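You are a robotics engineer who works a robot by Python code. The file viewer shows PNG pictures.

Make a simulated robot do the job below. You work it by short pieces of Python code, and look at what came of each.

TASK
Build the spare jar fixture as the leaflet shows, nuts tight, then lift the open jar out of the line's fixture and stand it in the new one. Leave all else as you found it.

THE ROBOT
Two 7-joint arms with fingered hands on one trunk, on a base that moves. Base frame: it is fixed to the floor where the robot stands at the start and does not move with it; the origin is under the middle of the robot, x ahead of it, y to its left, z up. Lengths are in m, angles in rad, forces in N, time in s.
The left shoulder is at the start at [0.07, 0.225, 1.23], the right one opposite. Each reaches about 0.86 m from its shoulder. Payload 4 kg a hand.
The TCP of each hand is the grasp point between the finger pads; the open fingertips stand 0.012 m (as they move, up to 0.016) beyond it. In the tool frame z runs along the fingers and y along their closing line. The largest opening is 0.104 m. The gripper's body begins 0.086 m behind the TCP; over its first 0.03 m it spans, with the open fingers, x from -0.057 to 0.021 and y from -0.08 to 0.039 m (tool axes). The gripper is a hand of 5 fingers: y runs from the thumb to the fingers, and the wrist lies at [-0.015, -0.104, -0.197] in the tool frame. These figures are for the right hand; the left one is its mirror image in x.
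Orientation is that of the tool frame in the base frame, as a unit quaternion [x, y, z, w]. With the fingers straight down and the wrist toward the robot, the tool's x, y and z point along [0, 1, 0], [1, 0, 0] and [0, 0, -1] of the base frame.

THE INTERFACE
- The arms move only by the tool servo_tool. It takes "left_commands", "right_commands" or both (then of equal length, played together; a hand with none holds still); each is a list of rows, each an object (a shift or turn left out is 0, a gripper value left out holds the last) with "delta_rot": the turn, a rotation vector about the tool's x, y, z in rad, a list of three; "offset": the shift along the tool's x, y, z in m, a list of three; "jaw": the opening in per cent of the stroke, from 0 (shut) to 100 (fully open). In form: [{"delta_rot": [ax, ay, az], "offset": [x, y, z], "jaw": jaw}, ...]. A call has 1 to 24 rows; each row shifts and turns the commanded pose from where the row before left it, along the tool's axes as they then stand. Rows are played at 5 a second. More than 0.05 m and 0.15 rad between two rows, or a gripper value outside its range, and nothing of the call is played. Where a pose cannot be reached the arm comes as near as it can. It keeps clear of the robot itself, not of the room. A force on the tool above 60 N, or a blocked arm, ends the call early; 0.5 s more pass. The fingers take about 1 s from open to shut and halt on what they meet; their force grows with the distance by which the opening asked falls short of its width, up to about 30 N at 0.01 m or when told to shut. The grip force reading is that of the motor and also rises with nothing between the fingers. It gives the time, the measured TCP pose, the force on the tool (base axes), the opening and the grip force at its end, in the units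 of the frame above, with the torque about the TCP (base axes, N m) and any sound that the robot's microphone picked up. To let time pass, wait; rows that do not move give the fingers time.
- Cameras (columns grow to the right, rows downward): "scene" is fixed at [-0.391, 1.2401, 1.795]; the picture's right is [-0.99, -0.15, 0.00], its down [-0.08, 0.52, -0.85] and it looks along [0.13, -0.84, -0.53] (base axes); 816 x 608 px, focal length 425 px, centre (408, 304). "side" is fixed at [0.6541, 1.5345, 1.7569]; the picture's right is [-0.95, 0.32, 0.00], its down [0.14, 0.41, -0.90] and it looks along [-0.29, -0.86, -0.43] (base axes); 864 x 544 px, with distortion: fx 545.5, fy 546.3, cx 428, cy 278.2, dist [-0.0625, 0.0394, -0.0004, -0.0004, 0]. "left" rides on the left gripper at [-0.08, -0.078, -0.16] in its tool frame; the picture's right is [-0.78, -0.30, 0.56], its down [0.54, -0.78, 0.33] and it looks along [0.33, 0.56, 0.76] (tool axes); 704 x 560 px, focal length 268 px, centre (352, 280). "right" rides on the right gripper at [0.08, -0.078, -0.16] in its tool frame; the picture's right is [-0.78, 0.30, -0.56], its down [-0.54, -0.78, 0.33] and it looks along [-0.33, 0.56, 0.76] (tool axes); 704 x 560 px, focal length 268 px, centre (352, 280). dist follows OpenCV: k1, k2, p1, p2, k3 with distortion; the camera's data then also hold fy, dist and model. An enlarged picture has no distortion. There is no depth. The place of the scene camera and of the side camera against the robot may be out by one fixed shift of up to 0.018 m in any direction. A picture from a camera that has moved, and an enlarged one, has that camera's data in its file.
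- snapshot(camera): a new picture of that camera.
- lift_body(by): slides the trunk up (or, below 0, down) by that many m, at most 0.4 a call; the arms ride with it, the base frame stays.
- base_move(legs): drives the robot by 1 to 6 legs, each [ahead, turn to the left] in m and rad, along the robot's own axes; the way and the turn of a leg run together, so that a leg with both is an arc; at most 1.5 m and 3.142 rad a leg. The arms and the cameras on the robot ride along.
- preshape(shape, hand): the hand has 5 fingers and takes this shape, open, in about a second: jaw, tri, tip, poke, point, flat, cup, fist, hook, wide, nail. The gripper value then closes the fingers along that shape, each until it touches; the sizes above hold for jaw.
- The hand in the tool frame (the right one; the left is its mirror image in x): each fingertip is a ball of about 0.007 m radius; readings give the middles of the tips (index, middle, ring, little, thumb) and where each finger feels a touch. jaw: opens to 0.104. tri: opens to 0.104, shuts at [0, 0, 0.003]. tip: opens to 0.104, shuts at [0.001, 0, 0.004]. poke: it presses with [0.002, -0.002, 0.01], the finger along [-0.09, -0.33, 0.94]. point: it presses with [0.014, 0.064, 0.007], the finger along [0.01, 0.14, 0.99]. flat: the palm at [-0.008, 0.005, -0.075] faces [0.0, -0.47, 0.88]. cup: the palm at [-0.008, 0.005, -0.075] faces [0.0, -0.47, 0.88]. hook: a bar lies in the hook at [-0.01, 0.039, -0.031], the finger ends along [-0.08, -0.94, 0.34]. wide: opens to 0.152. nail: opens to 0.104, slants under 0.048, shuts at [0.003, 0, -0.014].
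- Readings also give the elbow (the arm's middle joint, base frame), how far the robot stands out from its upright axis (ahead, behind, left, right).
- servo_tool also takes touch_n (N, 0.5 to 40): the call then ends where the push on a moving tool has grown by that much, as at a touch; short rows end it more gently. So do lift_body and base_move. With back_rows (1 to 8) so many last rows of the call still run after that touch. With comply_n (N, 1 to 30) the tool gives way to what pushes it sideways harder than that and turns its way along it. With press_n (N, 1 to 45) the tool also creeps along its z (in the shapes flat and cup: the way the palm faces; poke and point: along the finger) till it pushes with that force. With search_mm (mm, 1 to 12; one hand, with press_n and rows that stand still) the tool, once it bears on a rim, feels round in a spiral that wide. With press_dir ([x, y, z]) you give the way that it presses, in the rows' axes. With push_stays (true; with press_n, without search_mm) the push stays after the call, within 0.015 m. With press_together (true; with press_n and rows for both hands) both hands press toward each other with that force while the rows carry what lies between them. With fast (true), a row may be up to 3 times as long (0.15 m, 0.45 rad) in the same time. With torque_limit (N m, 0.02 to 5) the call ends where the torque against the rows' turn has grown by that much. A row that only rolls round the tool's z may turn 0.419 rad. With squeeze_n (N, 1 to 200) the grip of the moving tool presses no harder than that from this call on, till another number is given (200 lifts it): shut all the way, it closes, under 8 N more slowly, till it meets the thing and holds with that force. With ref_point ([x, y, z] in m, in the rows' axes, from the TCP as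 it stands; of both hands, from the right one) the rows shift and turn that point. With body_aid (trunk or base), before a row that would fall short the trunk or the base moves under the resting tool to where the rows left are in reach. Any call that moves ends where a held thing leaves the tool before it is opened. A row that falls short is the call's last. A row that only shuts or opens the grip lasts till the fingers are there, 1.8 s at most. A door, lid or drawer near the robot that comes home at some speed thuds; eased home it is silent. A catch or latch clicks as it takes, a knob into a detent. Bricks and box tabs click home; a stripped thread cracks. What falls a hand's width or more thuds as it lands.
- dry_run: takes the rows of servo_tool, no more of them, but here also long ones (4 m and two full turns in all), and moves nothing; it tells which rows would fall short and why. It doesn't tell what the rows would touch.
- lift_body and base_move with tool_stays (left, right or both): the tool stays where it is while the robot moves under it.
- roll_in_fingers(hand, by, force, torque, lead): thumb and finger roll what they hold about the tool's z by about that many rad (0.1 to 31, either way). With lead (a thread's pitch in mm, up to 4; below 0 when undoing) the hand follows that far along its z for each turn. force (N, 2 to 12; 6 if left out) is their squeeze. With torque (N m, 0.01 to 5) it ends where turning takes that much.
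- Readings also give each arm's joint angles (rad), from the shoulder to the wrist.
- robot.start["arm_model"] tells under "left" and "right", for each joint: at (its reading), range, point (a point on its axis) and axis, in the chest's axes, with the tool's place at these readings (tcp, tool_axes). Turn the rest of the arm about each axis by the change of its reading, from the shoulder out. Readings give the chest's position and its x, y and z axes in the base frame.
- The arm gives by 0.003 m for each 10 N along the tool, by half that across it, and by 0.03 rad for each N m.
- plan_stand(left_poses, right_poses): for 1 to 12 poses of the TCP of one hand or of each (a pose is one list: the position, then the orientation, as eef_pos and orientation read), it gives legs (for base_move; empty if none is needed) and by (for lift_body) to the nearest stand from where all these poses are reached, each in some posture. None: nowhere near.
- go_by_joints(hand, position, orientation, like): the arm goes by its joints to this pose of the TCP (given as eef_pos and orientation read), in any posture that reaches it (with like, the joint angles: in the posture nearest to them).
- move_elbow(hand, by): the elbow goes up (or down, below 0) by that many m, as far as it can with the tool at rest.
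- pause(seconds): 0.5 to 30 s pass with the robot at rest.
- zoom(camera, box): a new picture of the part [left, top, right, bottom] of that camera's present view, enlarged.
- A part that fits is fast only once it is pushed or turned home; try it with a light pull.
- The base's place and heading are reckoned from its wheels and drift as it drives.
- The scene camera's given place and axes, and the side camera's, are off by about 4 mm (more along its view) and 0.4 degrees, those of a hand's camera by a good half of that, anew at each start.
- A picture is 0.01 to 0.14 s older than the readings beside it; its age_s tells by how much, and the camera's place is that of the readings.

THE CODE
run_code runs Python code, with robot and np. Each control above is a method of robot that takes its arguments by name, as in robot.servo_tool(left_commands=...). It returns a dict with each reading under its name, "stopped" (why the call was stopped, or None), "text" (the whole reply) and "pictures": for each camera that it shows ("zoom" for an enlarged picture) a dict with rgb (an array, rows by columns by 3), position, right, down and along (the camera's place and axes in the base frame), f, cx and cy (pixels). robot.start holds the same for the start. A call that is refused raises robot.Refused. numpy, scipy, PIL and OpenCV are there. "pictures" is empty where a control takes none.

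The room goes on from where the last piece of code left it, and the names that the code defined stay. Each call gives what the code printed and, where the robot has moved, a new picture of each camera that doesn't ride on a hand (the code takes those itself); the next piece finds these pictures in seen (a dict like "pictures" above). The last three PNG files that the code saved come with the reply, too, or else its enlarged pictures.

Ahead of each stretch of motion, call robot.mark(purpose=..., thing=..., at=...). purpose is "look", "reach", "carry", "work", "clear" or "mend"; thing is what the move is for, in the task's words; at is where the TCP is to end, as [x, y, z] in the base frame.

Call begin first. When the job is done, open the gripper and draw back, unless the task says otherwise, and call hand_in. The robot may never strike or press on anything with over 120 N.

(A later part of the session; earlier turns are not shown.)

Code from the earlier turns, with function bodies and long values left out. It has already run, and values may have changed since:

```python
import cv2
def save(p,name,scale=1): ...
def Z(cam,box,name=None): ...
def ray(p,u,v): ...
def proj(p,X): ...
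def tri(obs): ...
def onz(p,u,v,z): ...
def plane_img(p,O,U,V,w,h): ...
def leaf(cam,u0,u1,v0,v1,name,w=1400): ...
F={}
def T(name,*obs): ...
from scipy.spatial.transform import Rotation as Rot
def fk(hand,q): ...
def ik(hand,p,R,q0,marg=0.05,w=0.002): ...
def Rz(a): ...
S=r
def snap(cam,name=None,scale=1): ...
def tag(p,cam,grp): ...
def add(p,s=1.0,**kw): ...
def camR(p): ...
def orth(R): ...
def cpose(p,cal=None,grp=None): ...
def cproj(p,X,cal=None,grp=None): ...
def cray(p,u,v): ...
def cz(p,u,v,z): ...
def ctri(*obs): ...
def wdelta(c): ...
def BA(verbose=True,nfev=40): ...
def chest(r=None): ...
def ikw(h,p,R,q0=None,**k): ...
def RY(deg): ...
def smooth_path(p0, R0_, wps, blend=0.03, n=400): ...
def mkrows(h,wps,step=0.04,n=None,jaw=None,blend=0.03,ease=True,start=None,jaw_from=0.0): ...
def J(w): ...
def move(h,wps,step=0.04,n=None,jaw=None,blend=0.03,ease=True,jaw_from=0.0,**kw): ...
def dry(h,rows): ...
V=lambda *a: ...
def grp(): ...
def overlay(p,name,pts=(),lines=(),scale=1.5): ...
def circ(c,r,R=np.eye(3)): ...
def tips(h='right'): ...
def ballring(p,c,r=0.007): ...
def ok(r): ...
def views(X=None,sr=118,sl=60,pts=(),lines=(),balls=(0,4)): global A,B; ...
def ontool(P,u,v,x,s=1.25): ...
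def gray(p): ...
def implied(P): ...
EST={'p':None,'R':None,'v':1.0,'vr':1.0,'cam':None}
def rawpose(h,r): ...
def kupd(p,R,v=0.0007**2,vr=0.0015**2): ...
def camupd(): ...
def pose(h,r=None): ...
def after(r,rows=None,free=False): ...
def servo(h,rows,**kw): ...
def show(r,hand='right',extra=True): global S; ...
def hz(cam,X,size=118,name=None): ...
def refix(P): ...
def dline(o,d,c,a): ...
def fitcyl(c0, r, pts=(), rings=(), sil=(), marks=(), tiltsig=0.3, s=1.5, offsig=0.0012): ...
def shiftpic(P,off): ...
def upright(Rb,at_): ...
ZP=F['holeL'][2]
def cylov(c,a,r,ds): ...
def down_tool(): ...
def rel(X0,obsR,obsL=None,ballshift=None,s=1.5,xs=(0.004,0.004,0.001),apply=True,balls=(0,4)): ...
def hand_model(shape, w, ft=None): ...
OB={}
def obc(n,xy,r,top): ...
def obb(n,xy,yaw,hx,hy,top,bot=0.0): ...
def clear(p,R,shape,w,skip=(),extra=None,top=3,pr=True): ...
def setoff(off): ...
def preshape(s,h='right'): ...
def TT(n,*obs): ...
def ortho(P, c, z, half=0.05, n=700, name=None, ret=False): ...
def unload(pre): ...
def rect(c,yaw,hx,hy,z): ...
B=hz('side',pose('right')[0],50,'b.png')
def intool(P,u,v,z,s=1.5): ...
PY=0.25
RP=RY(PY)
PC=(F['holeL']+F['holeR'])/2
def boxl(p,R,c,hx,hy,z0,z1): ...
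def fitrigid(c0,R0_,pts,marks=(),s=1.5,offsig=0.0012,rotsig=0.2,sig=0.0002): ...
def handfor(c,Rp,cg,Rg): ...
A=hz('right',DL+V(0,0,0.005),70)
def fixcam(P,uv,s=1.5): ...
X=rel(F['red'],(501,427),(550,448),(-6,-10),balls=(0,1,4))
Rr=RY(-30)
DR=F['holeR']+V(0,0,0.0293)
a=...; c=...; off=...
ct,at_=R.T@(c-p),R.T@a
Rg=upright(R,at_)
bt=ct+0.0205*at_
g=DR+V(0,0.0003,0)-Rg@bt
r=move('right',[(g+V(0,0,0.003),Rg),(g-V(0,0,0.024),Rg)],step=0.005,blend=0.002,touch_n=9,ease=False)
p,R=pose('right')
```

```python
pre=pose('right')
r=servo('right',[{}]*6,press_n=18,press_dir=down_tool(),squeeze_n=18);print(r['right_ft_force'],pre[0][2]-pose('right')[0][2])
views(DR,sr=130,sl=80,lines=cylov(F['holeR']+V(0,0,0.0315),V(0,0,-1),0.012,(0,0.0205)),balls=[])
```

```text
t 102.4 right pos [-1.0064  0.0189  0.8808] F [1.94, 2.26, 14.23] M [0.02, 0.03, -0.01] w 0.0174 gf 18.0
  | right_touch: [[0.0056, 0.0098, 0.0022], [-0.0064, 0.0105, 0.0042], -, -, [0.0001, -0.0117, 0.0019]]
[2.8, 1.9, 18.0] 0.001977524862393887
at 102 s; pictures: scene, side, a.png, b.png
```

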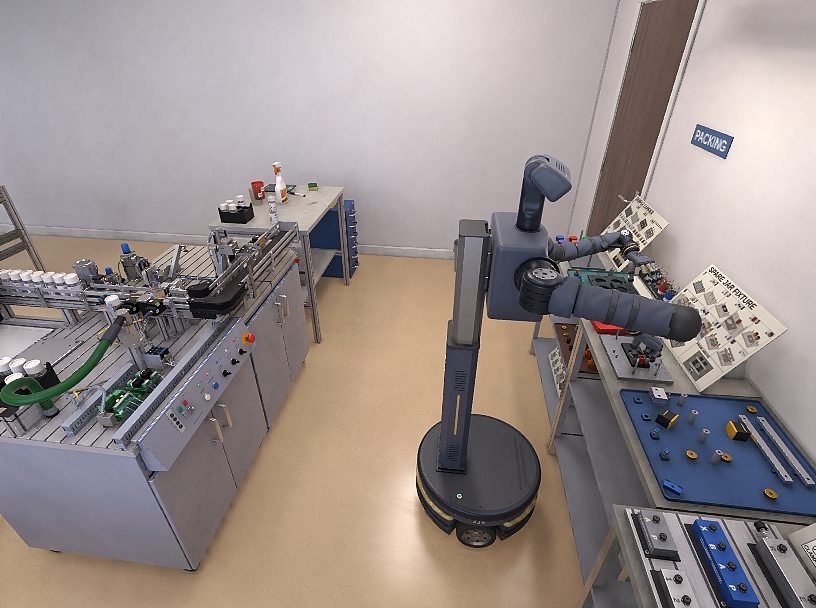

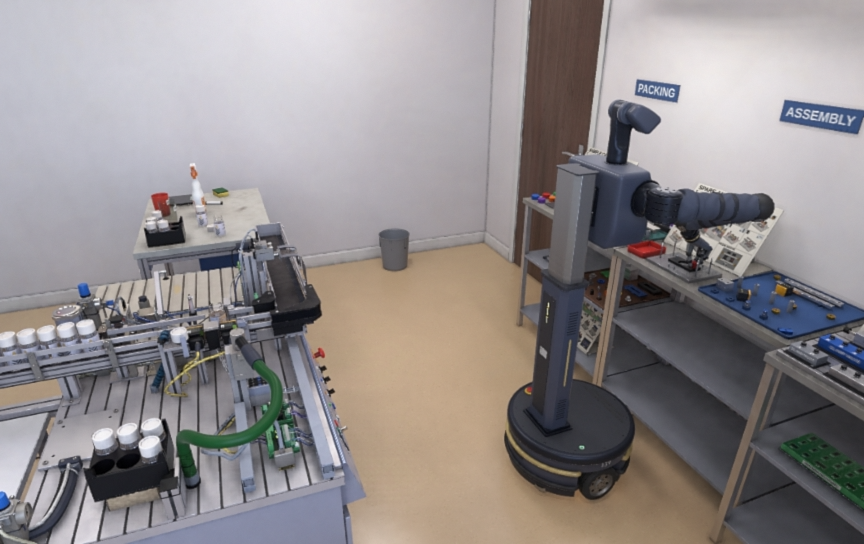

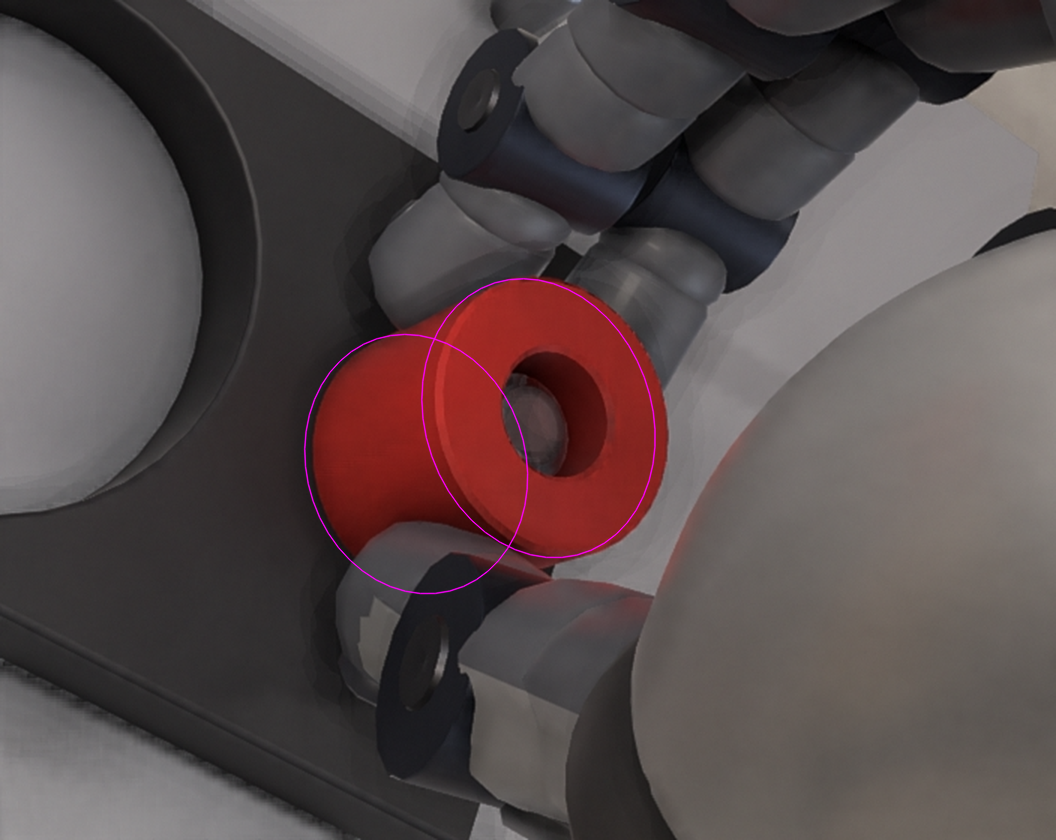

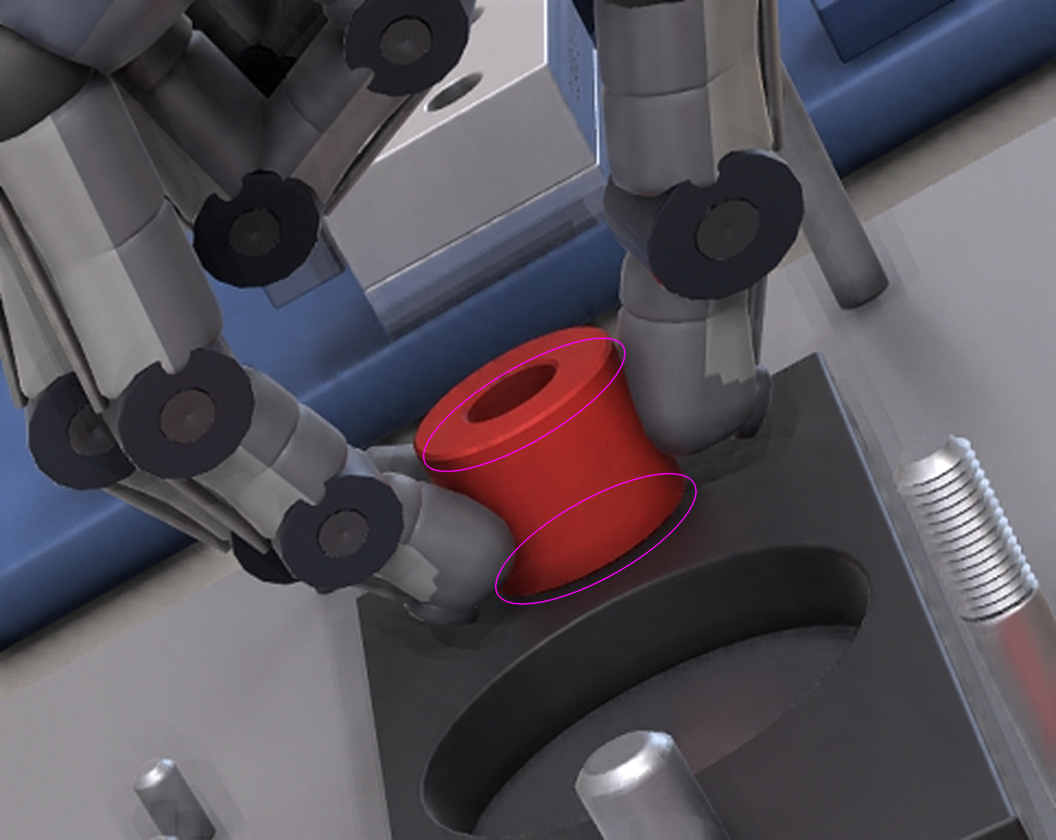

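```python
Lf=hz('left',np.array([402,228]),50,'c.png')
import os
print(os.listdir('.')[:20])
src=np.float32([[128,310],[508,25],[597,279],[235,523]])
cc=[f for f in os.listdir('.')]
```

```text
['now.json', '.link', '.new', 'a.png', '.mark', 'c.png', '.shown', 'printed.txt', 'pics', 'b.png']
at 102 s; pictures: c.png
```

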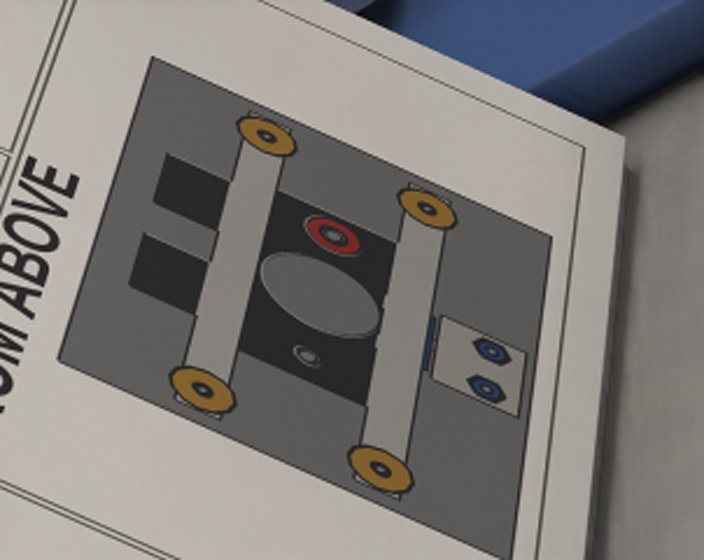

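```python
def toab(X): 
    q=Rz(np.radians(PY)).T@(X-PC);return np.array([q[1],-q[0]])
for n in('pl_BL','pl_BR','pl_FR','pl_FL','studBL','studBR','studFL','studFR','pinH1','pinH2','pinH3','pinH4','pinC1','pinC2'): print(n,(toab(F[n])*1000).round(1))
src=np.float32([[128,310],[508,25],[597,279],[235,523]]);dst=np.float32([toab(F[n])*1000 for n in('pl_BL','pl_BR','pl_FR','pl_FL')])
Hm=cv2.getPerspectiveTransform(src,dst)
for n,uv in dict(h1a=(239,258),h1b=(301,212),h2a=(338,183),h2b=(404,136),sBL=(193,353),sBR=(499,133),sFL=(236,440),sFR=(535,232),dL=(291,344),dR=(432,243),c1=(351,380),c2=(425,331),c3=(442,378),c4=(370,426),p1=(378,398),p2=(420,370)).items():
    print(n,cv2.perspectiveTransform(np.float32([[uv]]),Hm)[0,0].round(1))
Rz0=snap('right','a.png',1.5)
```

```text
pl_BL [-119.2   87.3]
pl_BR [119.5  87.2]
pl_FR [118.9 -87.5]
pl_FL [-119.3  -87.4]
studBL [-97.8  34.7]
studBR [97.9 34.8]
studFL [-97.8 -35.1]
studFR [ 98. -35.]
pinH1 [-42.8  57.6]
pinH2 [-21.2  57.7]
pinH3 [20.8 57.8]
pinH4 [42.7 57.8]
pinC1 [-15.1 -66.1]
pinC2 [ 14.8 -65.9]
h1a [-51.7  70.2]
h1b [-11.4  70.2]
h2a [12.3 71. ]
h2b [52.6 69.9]
sBL [-97.2  35.6]
sBR [97.5 34.3]
sFL [-97. -35.]
sFR [ 97.2 -35. ]
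dL [-45.5  -0.3]
dR [45.5  0.1]
c1 [-23.3 -47.1]
c2 [ 24.5 -48.4]
c3 [ 23.2 -84.1]
c4 [-24.1 -83.7]
p1 [-13.6 -69.5]
p2 [ 13.8 -69.9]
at 102 s; pictures: a.png
```

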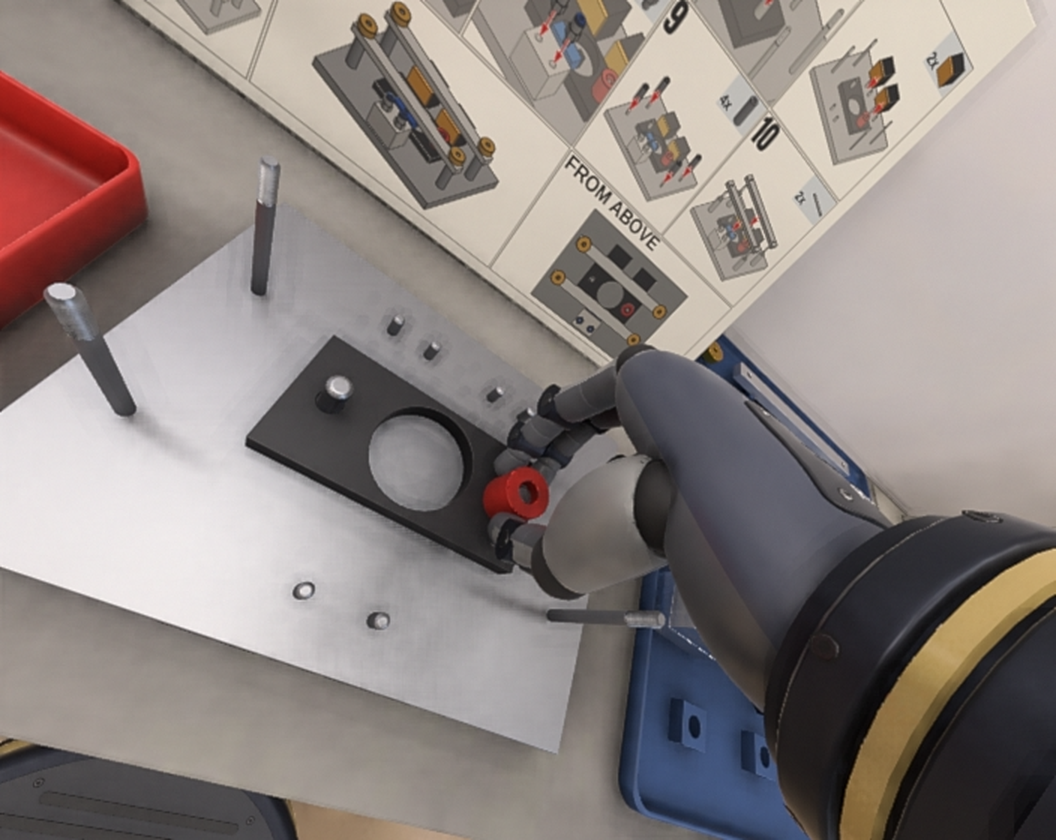

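```python
unload(pre)
del OB['red'];obc('red',F['holeR'],0.012,ZP+0.033)
def fromab(a,b,z): return PC+Rz(np.radians(PY))@V(-b,a,0)+V(0,0,z)
def longrows(wps,start=None):
    p,R=pose('right') if start is None else start;rows=[]
    for pn,Rn in wps:
        rows.append({'offset':(R.T@(pn-p)).tolist(),'delta_rot':Rot.from_matrix(R.T@Rn).as_rotvec().tolist()});p,R=pn,Rn
    return rows
h1=V(-1.0025,0.270,0.873);hs=fromab(0.032,0.051,0.026);up=V(0,0,0.08)
p,R=pose('right')
for y0,y1 in((45,-90),(-45,-180)):
    print('---',y0,y1);dry('right',longrows([(p+up,R),(h1+up,RY(y0)),(h1,RY(y0)),(h1+up,RY(y0)),((h1+hs)/2+up,RY((y0+y1)/2)),(hs+up,RY(y1)),(hs,RY(y1))]))
    clear(h1,RY(y0),'tri',0.031,skip=('head1',));clear(hs,RY(y1),'tri',0.031)
print(S['right_joint angles'])
```

```text
--- 45 -90
right hand would fall short: row 2, 3, 4 (row 2: joint 7 at its end (1 is at the shoulder); short by 0.017 m and 0.052 rad; another posture of the arm reaches the last pose; with body_aid the robot looks for a place from which the rows are in reach)
right fingertips at the last pose, as now bent (base frame): [[-1.064, 0.019, 0.881], [-1.046, 0.02, 0.882], [-1.03, 0.002, 0.951], [-1.018, 0.0, 0.955], [-1.054, -0.011, 0.883]]
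[(np.float64(24.1), 'cyl', [0.008, 0.038, -0.008]), (np.float64(24.6), 'sp2', [-0.009, 0.039, -0.017]), (np.float64(26.0), 'fit1', [0.0, -0.04, -0.018])]
[(np.float64(9.3), 'nest', [-0.008, 0.031, 0.004]), (np.float64(11.4), 'pinH4', [0.008, 0.031, 0.004]), (np.float64(11.9), 'pinH3', [0.0, -0.031, 0.003])]
--- -45 -180
every row is in reach
right fingertips at the last pose, as now bent (base frame): [[-1.042, 0.015, 0.881], [-1.041, -0.003, 0.882], [-1.059, -0.019, 0.951], [-1.061, -0.031, 0.955], [-1.072, 0.005, 0.883]]
[(np.float64(34.3), 'sp2', [0.008, 0.039, -0.017]), (np.float64(34.6), 'cyl', [0.0, -0.04, -0.018]), (np.float64(40.2), 'sp3', [0.008, 0.039, -0.017])]
[(np.float64(-5.9), 'red', [0.008, 0.038, -0.008]), (np.float64(2.1), 'dowR', [0.008, 0.038, -0.008]), (np.float64(3.0), 'nest', [0.008, 0.031, 0.004])]
[1.555, 0.335, -2.07, 1.929, -2.473, 1.257, -1.208]
at 102 s; pictures: scene, side
```

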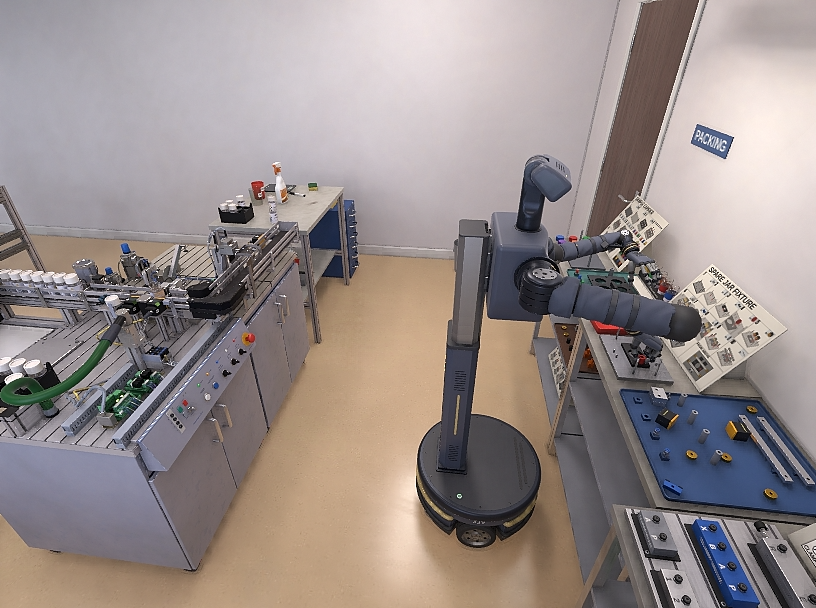

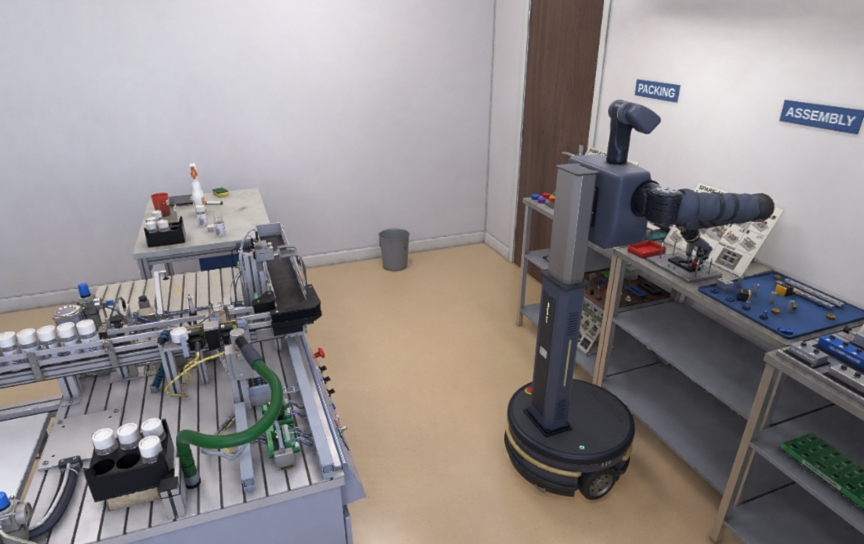

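```python
def Rt(ax,deg): return Rot.from_euler(ax,np.radians(deg)).as_matrix()
def dry1(rows):
    t=robot.dry_run(right_commands=rows[:24])['text'].split('\n')[0];print('   ',t[:230])
for tl in (-15,-8,8,15):
    print('tilt y',tl);T_=Rt('y',tl)
    dry1(longrows([(p+up,R),(h1+up,RY(43.7)@T_),(h1,RY(43.7)@T_),(h1+up,RY(43.7)@T_),((h1+hs)/2+up,RY(-20)@T_),(hs+up,RY(-90)@T_),(hs,RY(-90)@T_)]))
for y0 in (30,35,39):
    print('yaw',y0);dry1(longrows([(p+up,R),(h1+up,RY(y0)),(h1,RY(y0))]))
print('C');dry1(longrows([(p+up,R),((h1+hs)/2+up,RY(-110)),(h1+up,RY(-226.3)),(h1,RY(-226.3)),(h1+up,RY(-226.3)),((h1+hs)/2+up,RY(-110)),(hs+up,RY(0)),(hs,RY(0))]))
```

```text
tilt y -15
    every row is in reach
tilt y -8
    every row is in reach
tilt y 8
    right hand would fall short: row 2, 3, 4 (row 2: joint 7 at its end (1 is at the shoulder); short by 0.031 m and 0.105 rad; another posture of the arm reaches the last pose; with body_aid the robot looks for a place from which the
tilt y 15
    right hand would fall short: row 2, 3, 4, 5 (row 2: joint 7 at its end (1 is at the shoulder); short by 0.04 m and 0.157 rad; another posture of the arm reaches the last pose; with body_aid the robot looks for a place from which t
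yaw 30
    every row is in reach
yaw 35
    every row is in reach
yaw 39
    every row is in reach
C
    every row is in reach
at 102 s; pictures: scene, side
```

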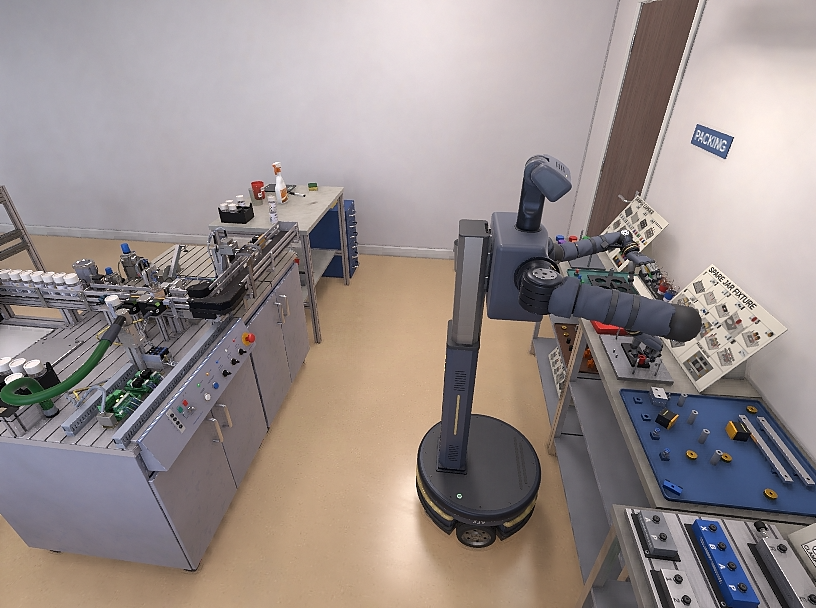

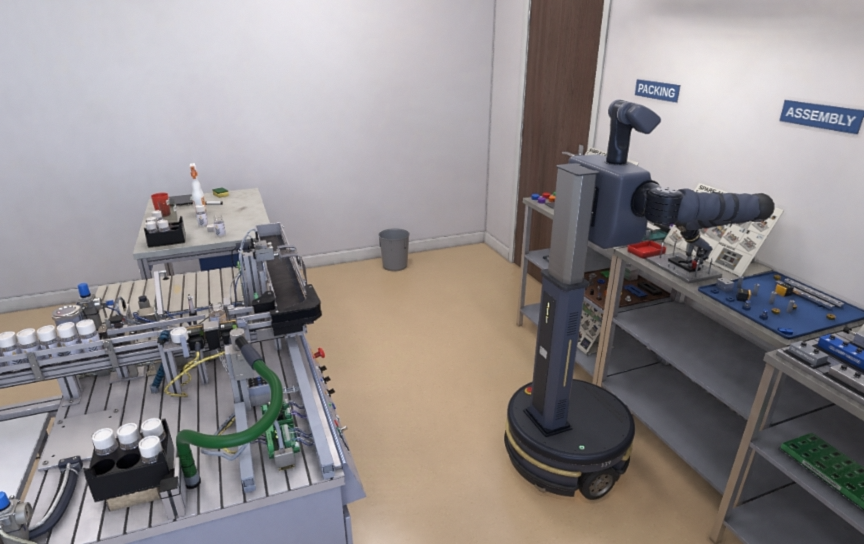

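```python
def release_rows(jw,lift):
    # unload by lift, then open
    R=pose('right')[1];n=max(1,int(np.ceil(lift/0.006)))
    return [{'offset':(R.T@V(0,0,lift/n)).tolist()} for _ in range(n)]+[{'jaw':J(jw)}]
TL=Rt('y',-10);Rh=RY(43.7)@TL
hc=V(-1.0026,0.2701,0.879);bk=V(0.691,-0.723,0)
gH=hc+0.003*bk+V(0,0,-0.010)-Rh@V(0,0,0.004)
p,R=pose('right');lift=0.00055*S['right_ft_force'][2]
robot.mark(purpose='clear',thing='red stop',at=[p[0],p[1],0.95])
ok(servo('right',release_rows(0.033,lift)))
robot.mark(purpose='reach',thing='first read head',at=gH.tolist())
p,R=pose('right')
rows=mkrows('right',[(V(p[0],p[1],0.96),RP),(V(-1.0,0.16,0.96),RY(20)@Rt('y',-6)),(gH+V(0,0,0.07),Rh),(gH+V(0,0,0.032),Rh)],step=0.04,blend=0.03,jaw=J(0.052),jaw_from=0.25)
dry1(rows)
ok(servo('right',rows));print(pose('right')[0]-gH,S['right_joint angles'])
def headl(c,Rp): # part frame: x to the head's left as fitted, y to its back, z down; origin top centre
    return boxl(c,Rp,V(0,0,0),0.02,0.0192,0,0.032)
Rhp=RY(133.7)
views(hc,sr=190,sl=70,lines=headl(hc,Rhp),balls=[0,1,4])
Lg=hz('left',fromab(0,0,0.015),118,'c.png')
```

```text
t 104.3 right pos [-1.0079  0.0191  0.8812] F [-0.6, -0.4, 0.8] M [0.04, -0.02, -0.01] w 0.0348 gf 0.0
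    every row is in reach
t 107.2 right pos [-0.9969  0.2683  0.9068] F [0.0, -0.2, -0.4] M [0.02, 0.0, 0.03] w 0.0515 gf 0.0
[0.0031 0.0009 0.0339] [1.763, 1.23, -2.239, 2.079, -2.208, 0.529, -2.754]
at 107 s; pictures: scene, side, a.png, b.png, c.png
```

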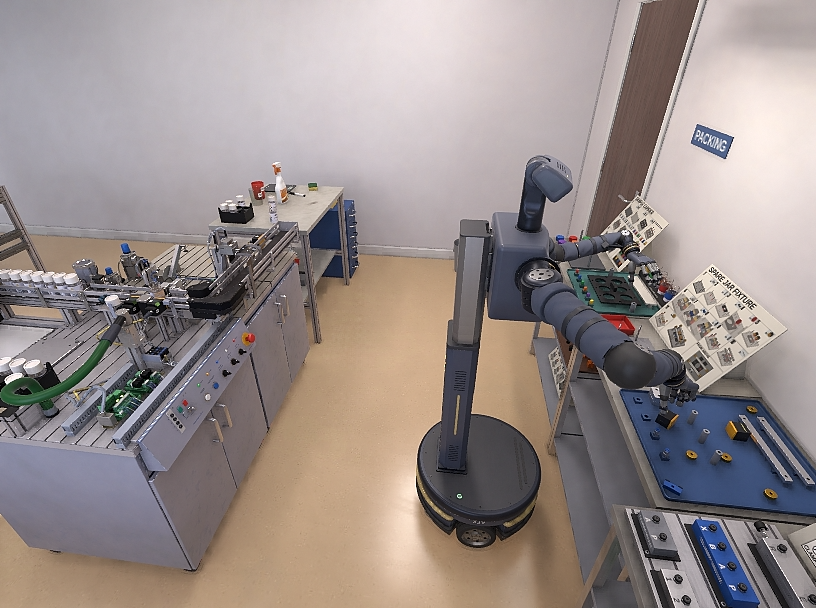

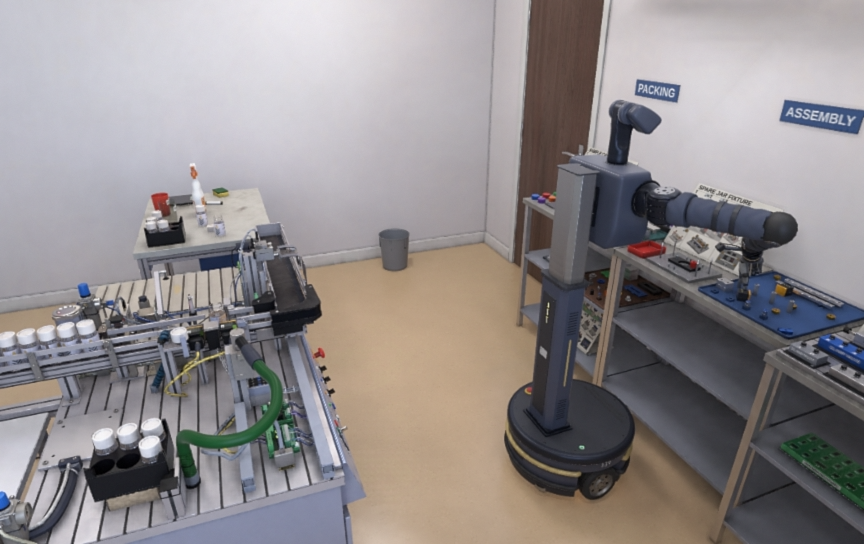

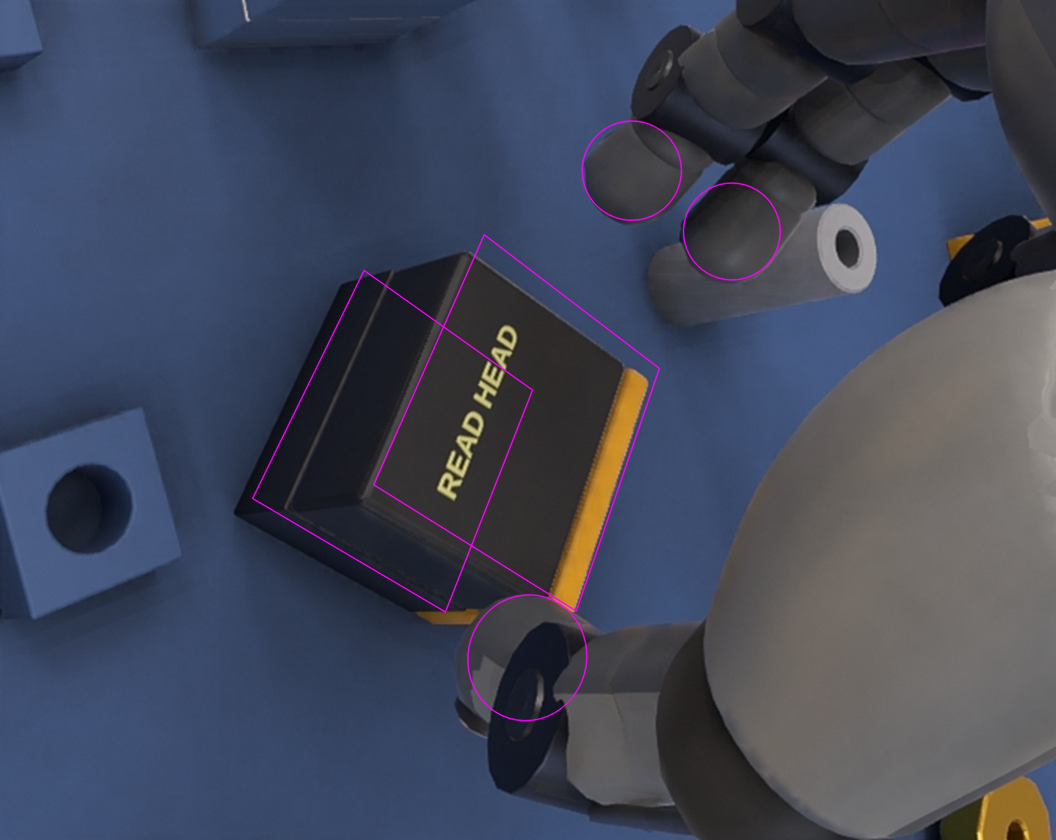

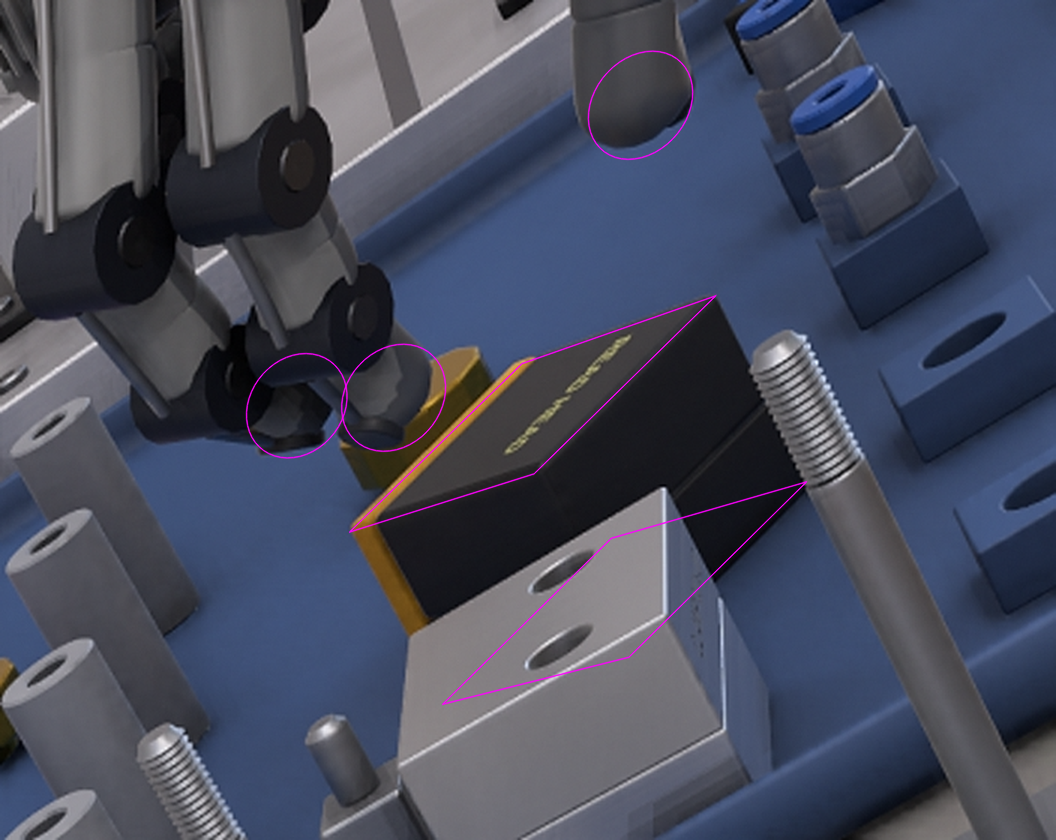

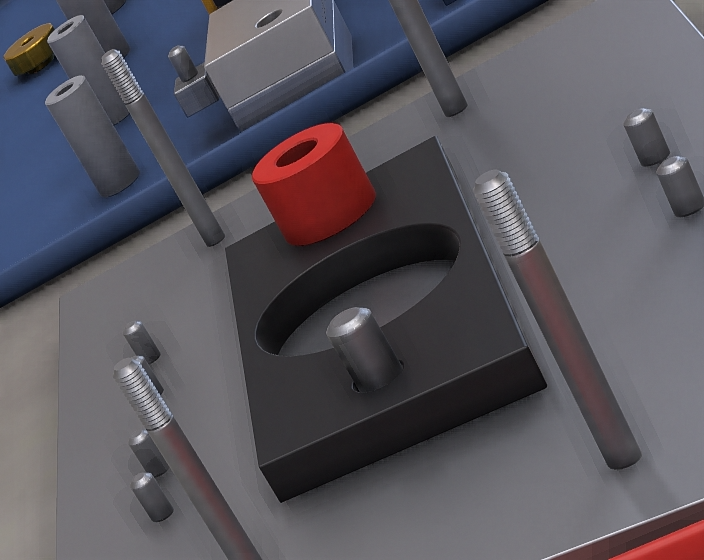

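```python
hw,hd,hh=0.02,0.0192,0.032
tp=tips()
uv=cproj(B,tp[[0,1,4]].mean(0))*1.5+np.array([-10,-9])
c,Rp,off=fitrigid(hc,Rhp,[(A,362,498,(hw,hd,0)),(A,468,252,(-hw,hd,0)),(A,650,374,(-hw,-hd,0)),(A,234,513,(hw,hd,hh)),(A,340,285,(-hw,hd,hh)),(B,714,296,(hw,hd,0)),(B,351,527,(-hw,-hd,0)),(B,520,361,(hw,-hd,0))],marks=[(A,847,247,F['sp2'])],rotsig=0.03,sig=0.0004)
```

```text
c [-1.0023  0.2699  0.8792] rot deg (world, from start guess) [ 0.53 -0.37  0.79] off [-0.0022 -0.0011  0.0009] res mm [0.58 0.88 0.79 0.62 1.12 0.65 0.59 0.04 0.17]
at 107 s; pictures: none, as the robot has not moved
```

```python
setoff(off)
Rp=RY(134.2);Rh=RY(44.2)@TL
gH=c+0.003*bk+V(0,0,-0.010)-Rh@V(0,-0.0005,0.004)
ok(move('right',[(gH,Rh)],step=0.014))
p0,R0g=gH,Rh
ok(servo('right',[{'jaw':0}],squeeze_n=16));print(S['right_fingertips'])
ct=R0g.T@(c-p0);Rin=R0g.T@Rp
def hand_at(cg,Rg): 
    R=Rg@Rin.T;return cg-R@ct,R
HR=fromab(0.0318,0.051,0.032)
g,Rg=hand_at(HR+V(0,0,0.0165),RP)
clear(g-V(0,0,0.0165),Rg,'tri',0.031)
p,R=pose('right')
robot.mark(purpose='carry',thing='first read head',at=(g-V(0,0,0.0165)).tolist())
rows=mkrows('right',[(V(p[0],p[1],0.935),R),(V(-1.01,0.15,0.975),RY(-20)@TL),(V(g[0],g[1],0.975),Rg),(g,Rg)],step=0.042,blend=0.03);print(len(rows));dry1(rows)
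ok(servo('right',rows));print(pose('right')[0]-g)
p,R=pose('right')
views(p+R@ct-V(0,0,0.025),sr=170,sl=90,lines=headl(p+R@ct,R@Rin),pts=[F['pinH3'],F['pinH4'],F['pinH2'],F['pinH1']],balls=[])
Sd=hz('side',p+R@ct-V(0,0,0.025),45);overlay(Sd,'c.png',lines=headl(p+R@ct,R@Rin),pts=[F['pinH3'],F['pinH4']])
```

```text
t 108.4 right pos [-0.9999  0.2672  0.8727] F [-0.6, -0.5, -0.1] M [0.02, -0.03, -0.01] w 0.0515 gf 0.1
  err mm [ 0.2  0.2 -0.5] deg [-0.16 -0.14  0.29]
t 110.1 right pos [-0.9998  0.2672  0.8726] F [0.21, 0.09, -0.06] M [0.0, -0.01, -0.02] w 0.0341 gf 15.9
  | right_touch: [[0.0089, 0.0194, 0.0035], [-0.0083, 0.0194, 0.0031], -, -, [0.0, -0.0214, 0.0031]]
[[0.009, 0.0225, 0.0041], [-0.0091, 0.0245, 0.0026], [-0.0253, -0.0072, -0.0611], [-0.0355, -0.0076, -0.067], [0.0003, -0.0262, 0.0025]]
[(np.float64(11.0), 'pinH3', [0.0, -0.031, 0.003]), (np.float64(11.4), 'pinH4', [0.008, 0.031, 0.004]), (np.float64(12.8), 'nest', [-0.008, 0.031, 0.004])]
24
    every row is in reach
t 115.3 right pos [-1.0607  0.0047  0.8979] F [0.0, 0.2, 0.5] M [0.02, 0.03, 0.02] w 0.0338 gf 16.4
  | right_touch: [[0.0076, 0.019, 0.0041], [-0.0089, 0.0187, 0.0049], -, -, [-0.0003, -0.0206, 0.0031]]
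[-0.0011  0.0001 -0.0013]
at 115 s; pictures: scene, side, a.png, b.png, c.png
```

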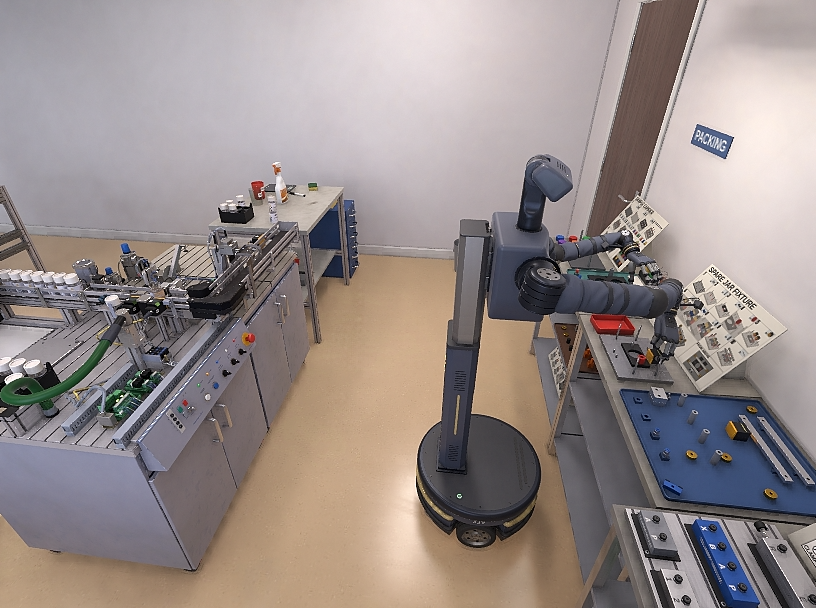

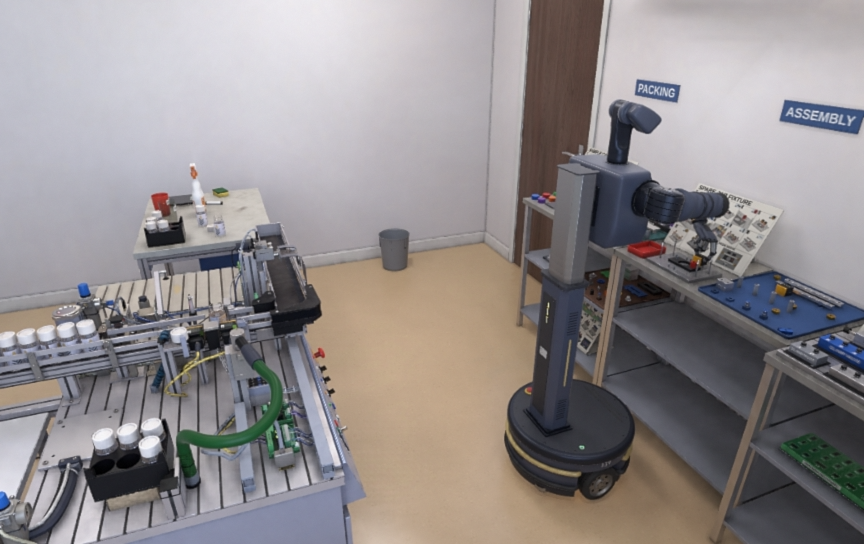

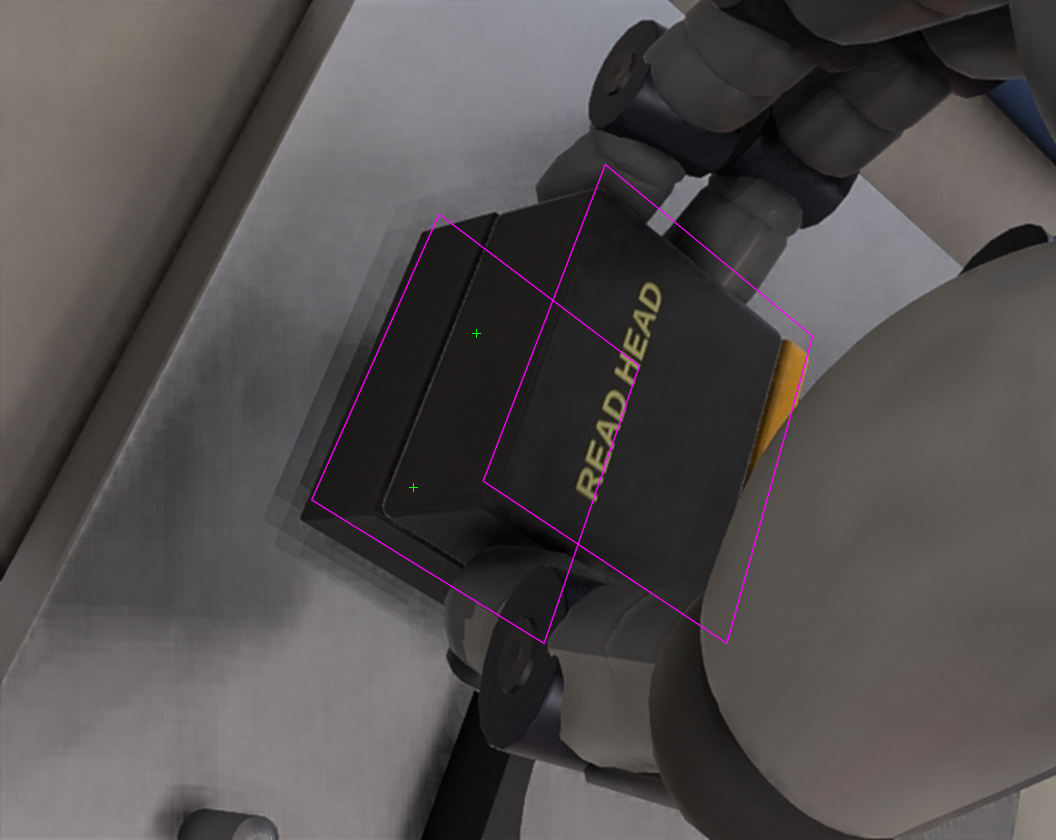

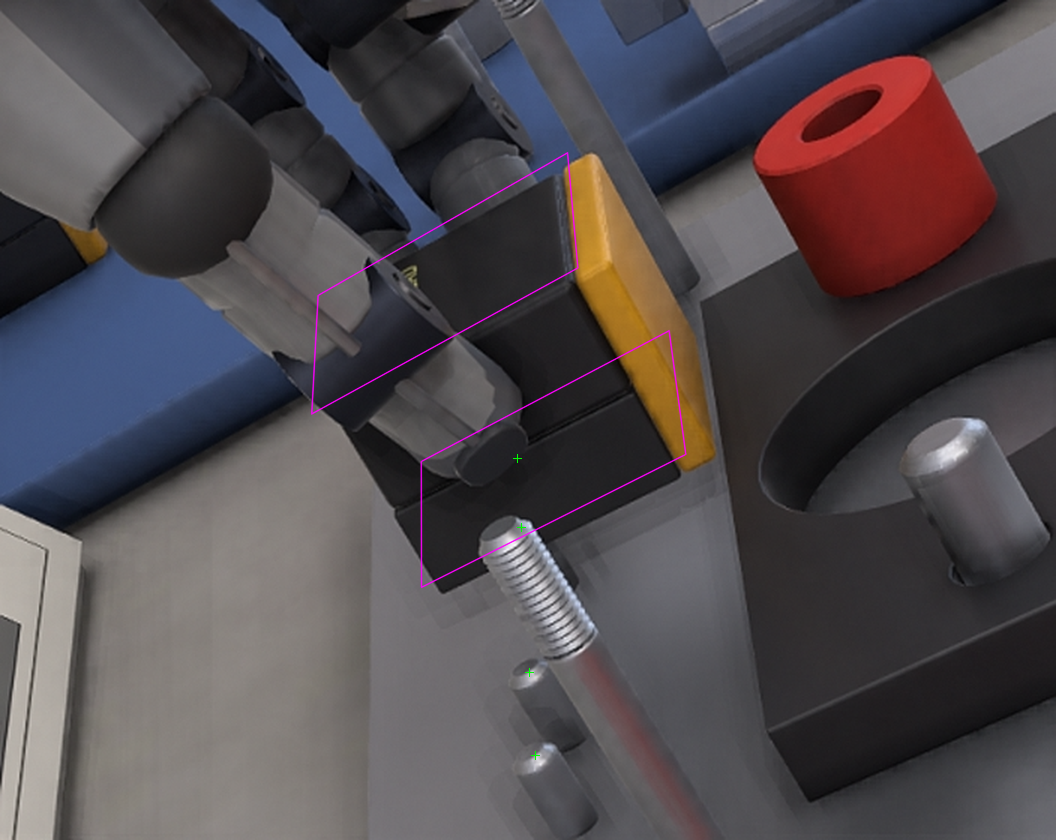

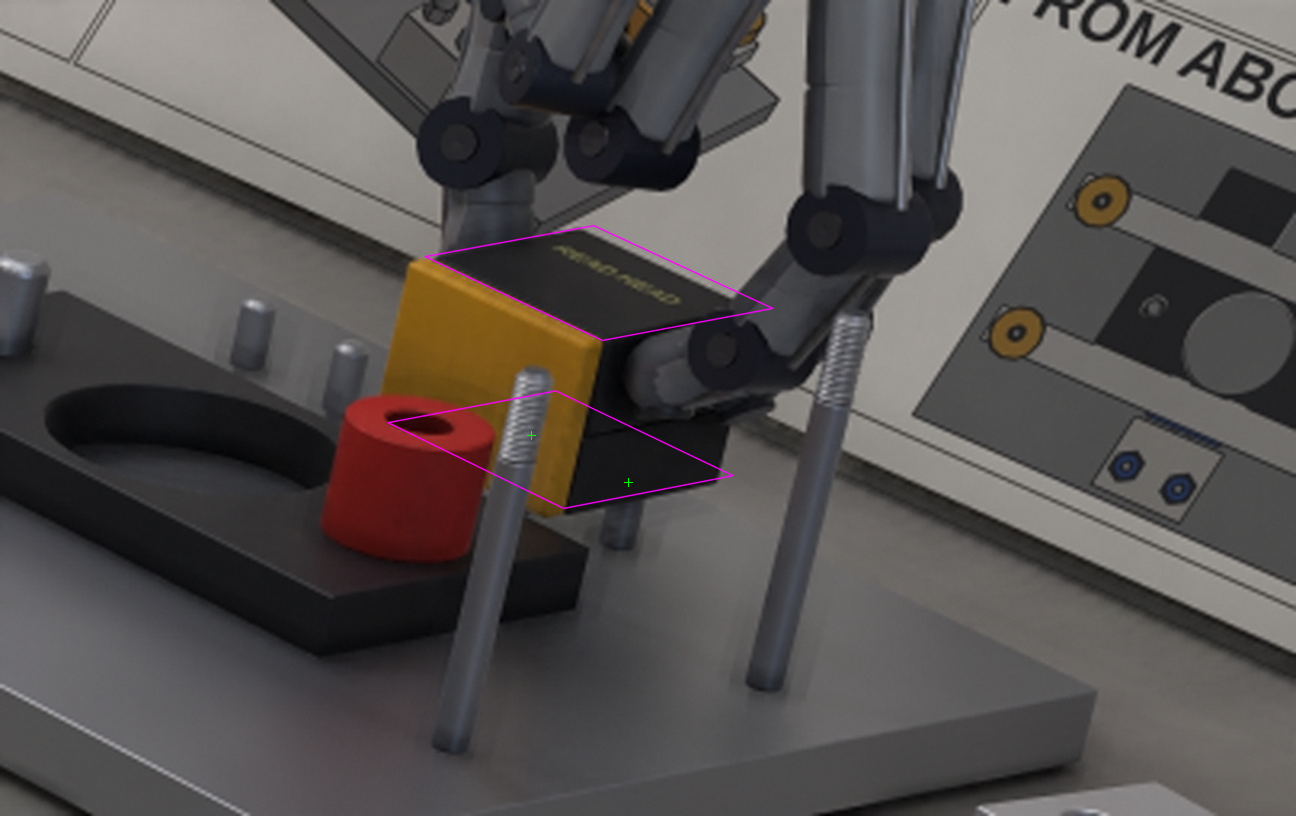

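```python
Aw=hz('right',F['pinH2'],220);overlay(Aw,'a.png',pts=[F['pinH1'],F['pinH2'],F['studBL'],F['pl_BL']])
Sc=hz('scene',p+R@ct-V(0,0,0.025),45);overlay(Sc,'b.png',lines=headl(p+R@ct,R@Rin),pts=[F['pinH3'],F['pinH4'],F['studBR'],F['studFR']])
```

```text
at 115 s; pictures: a.png, b.png
```

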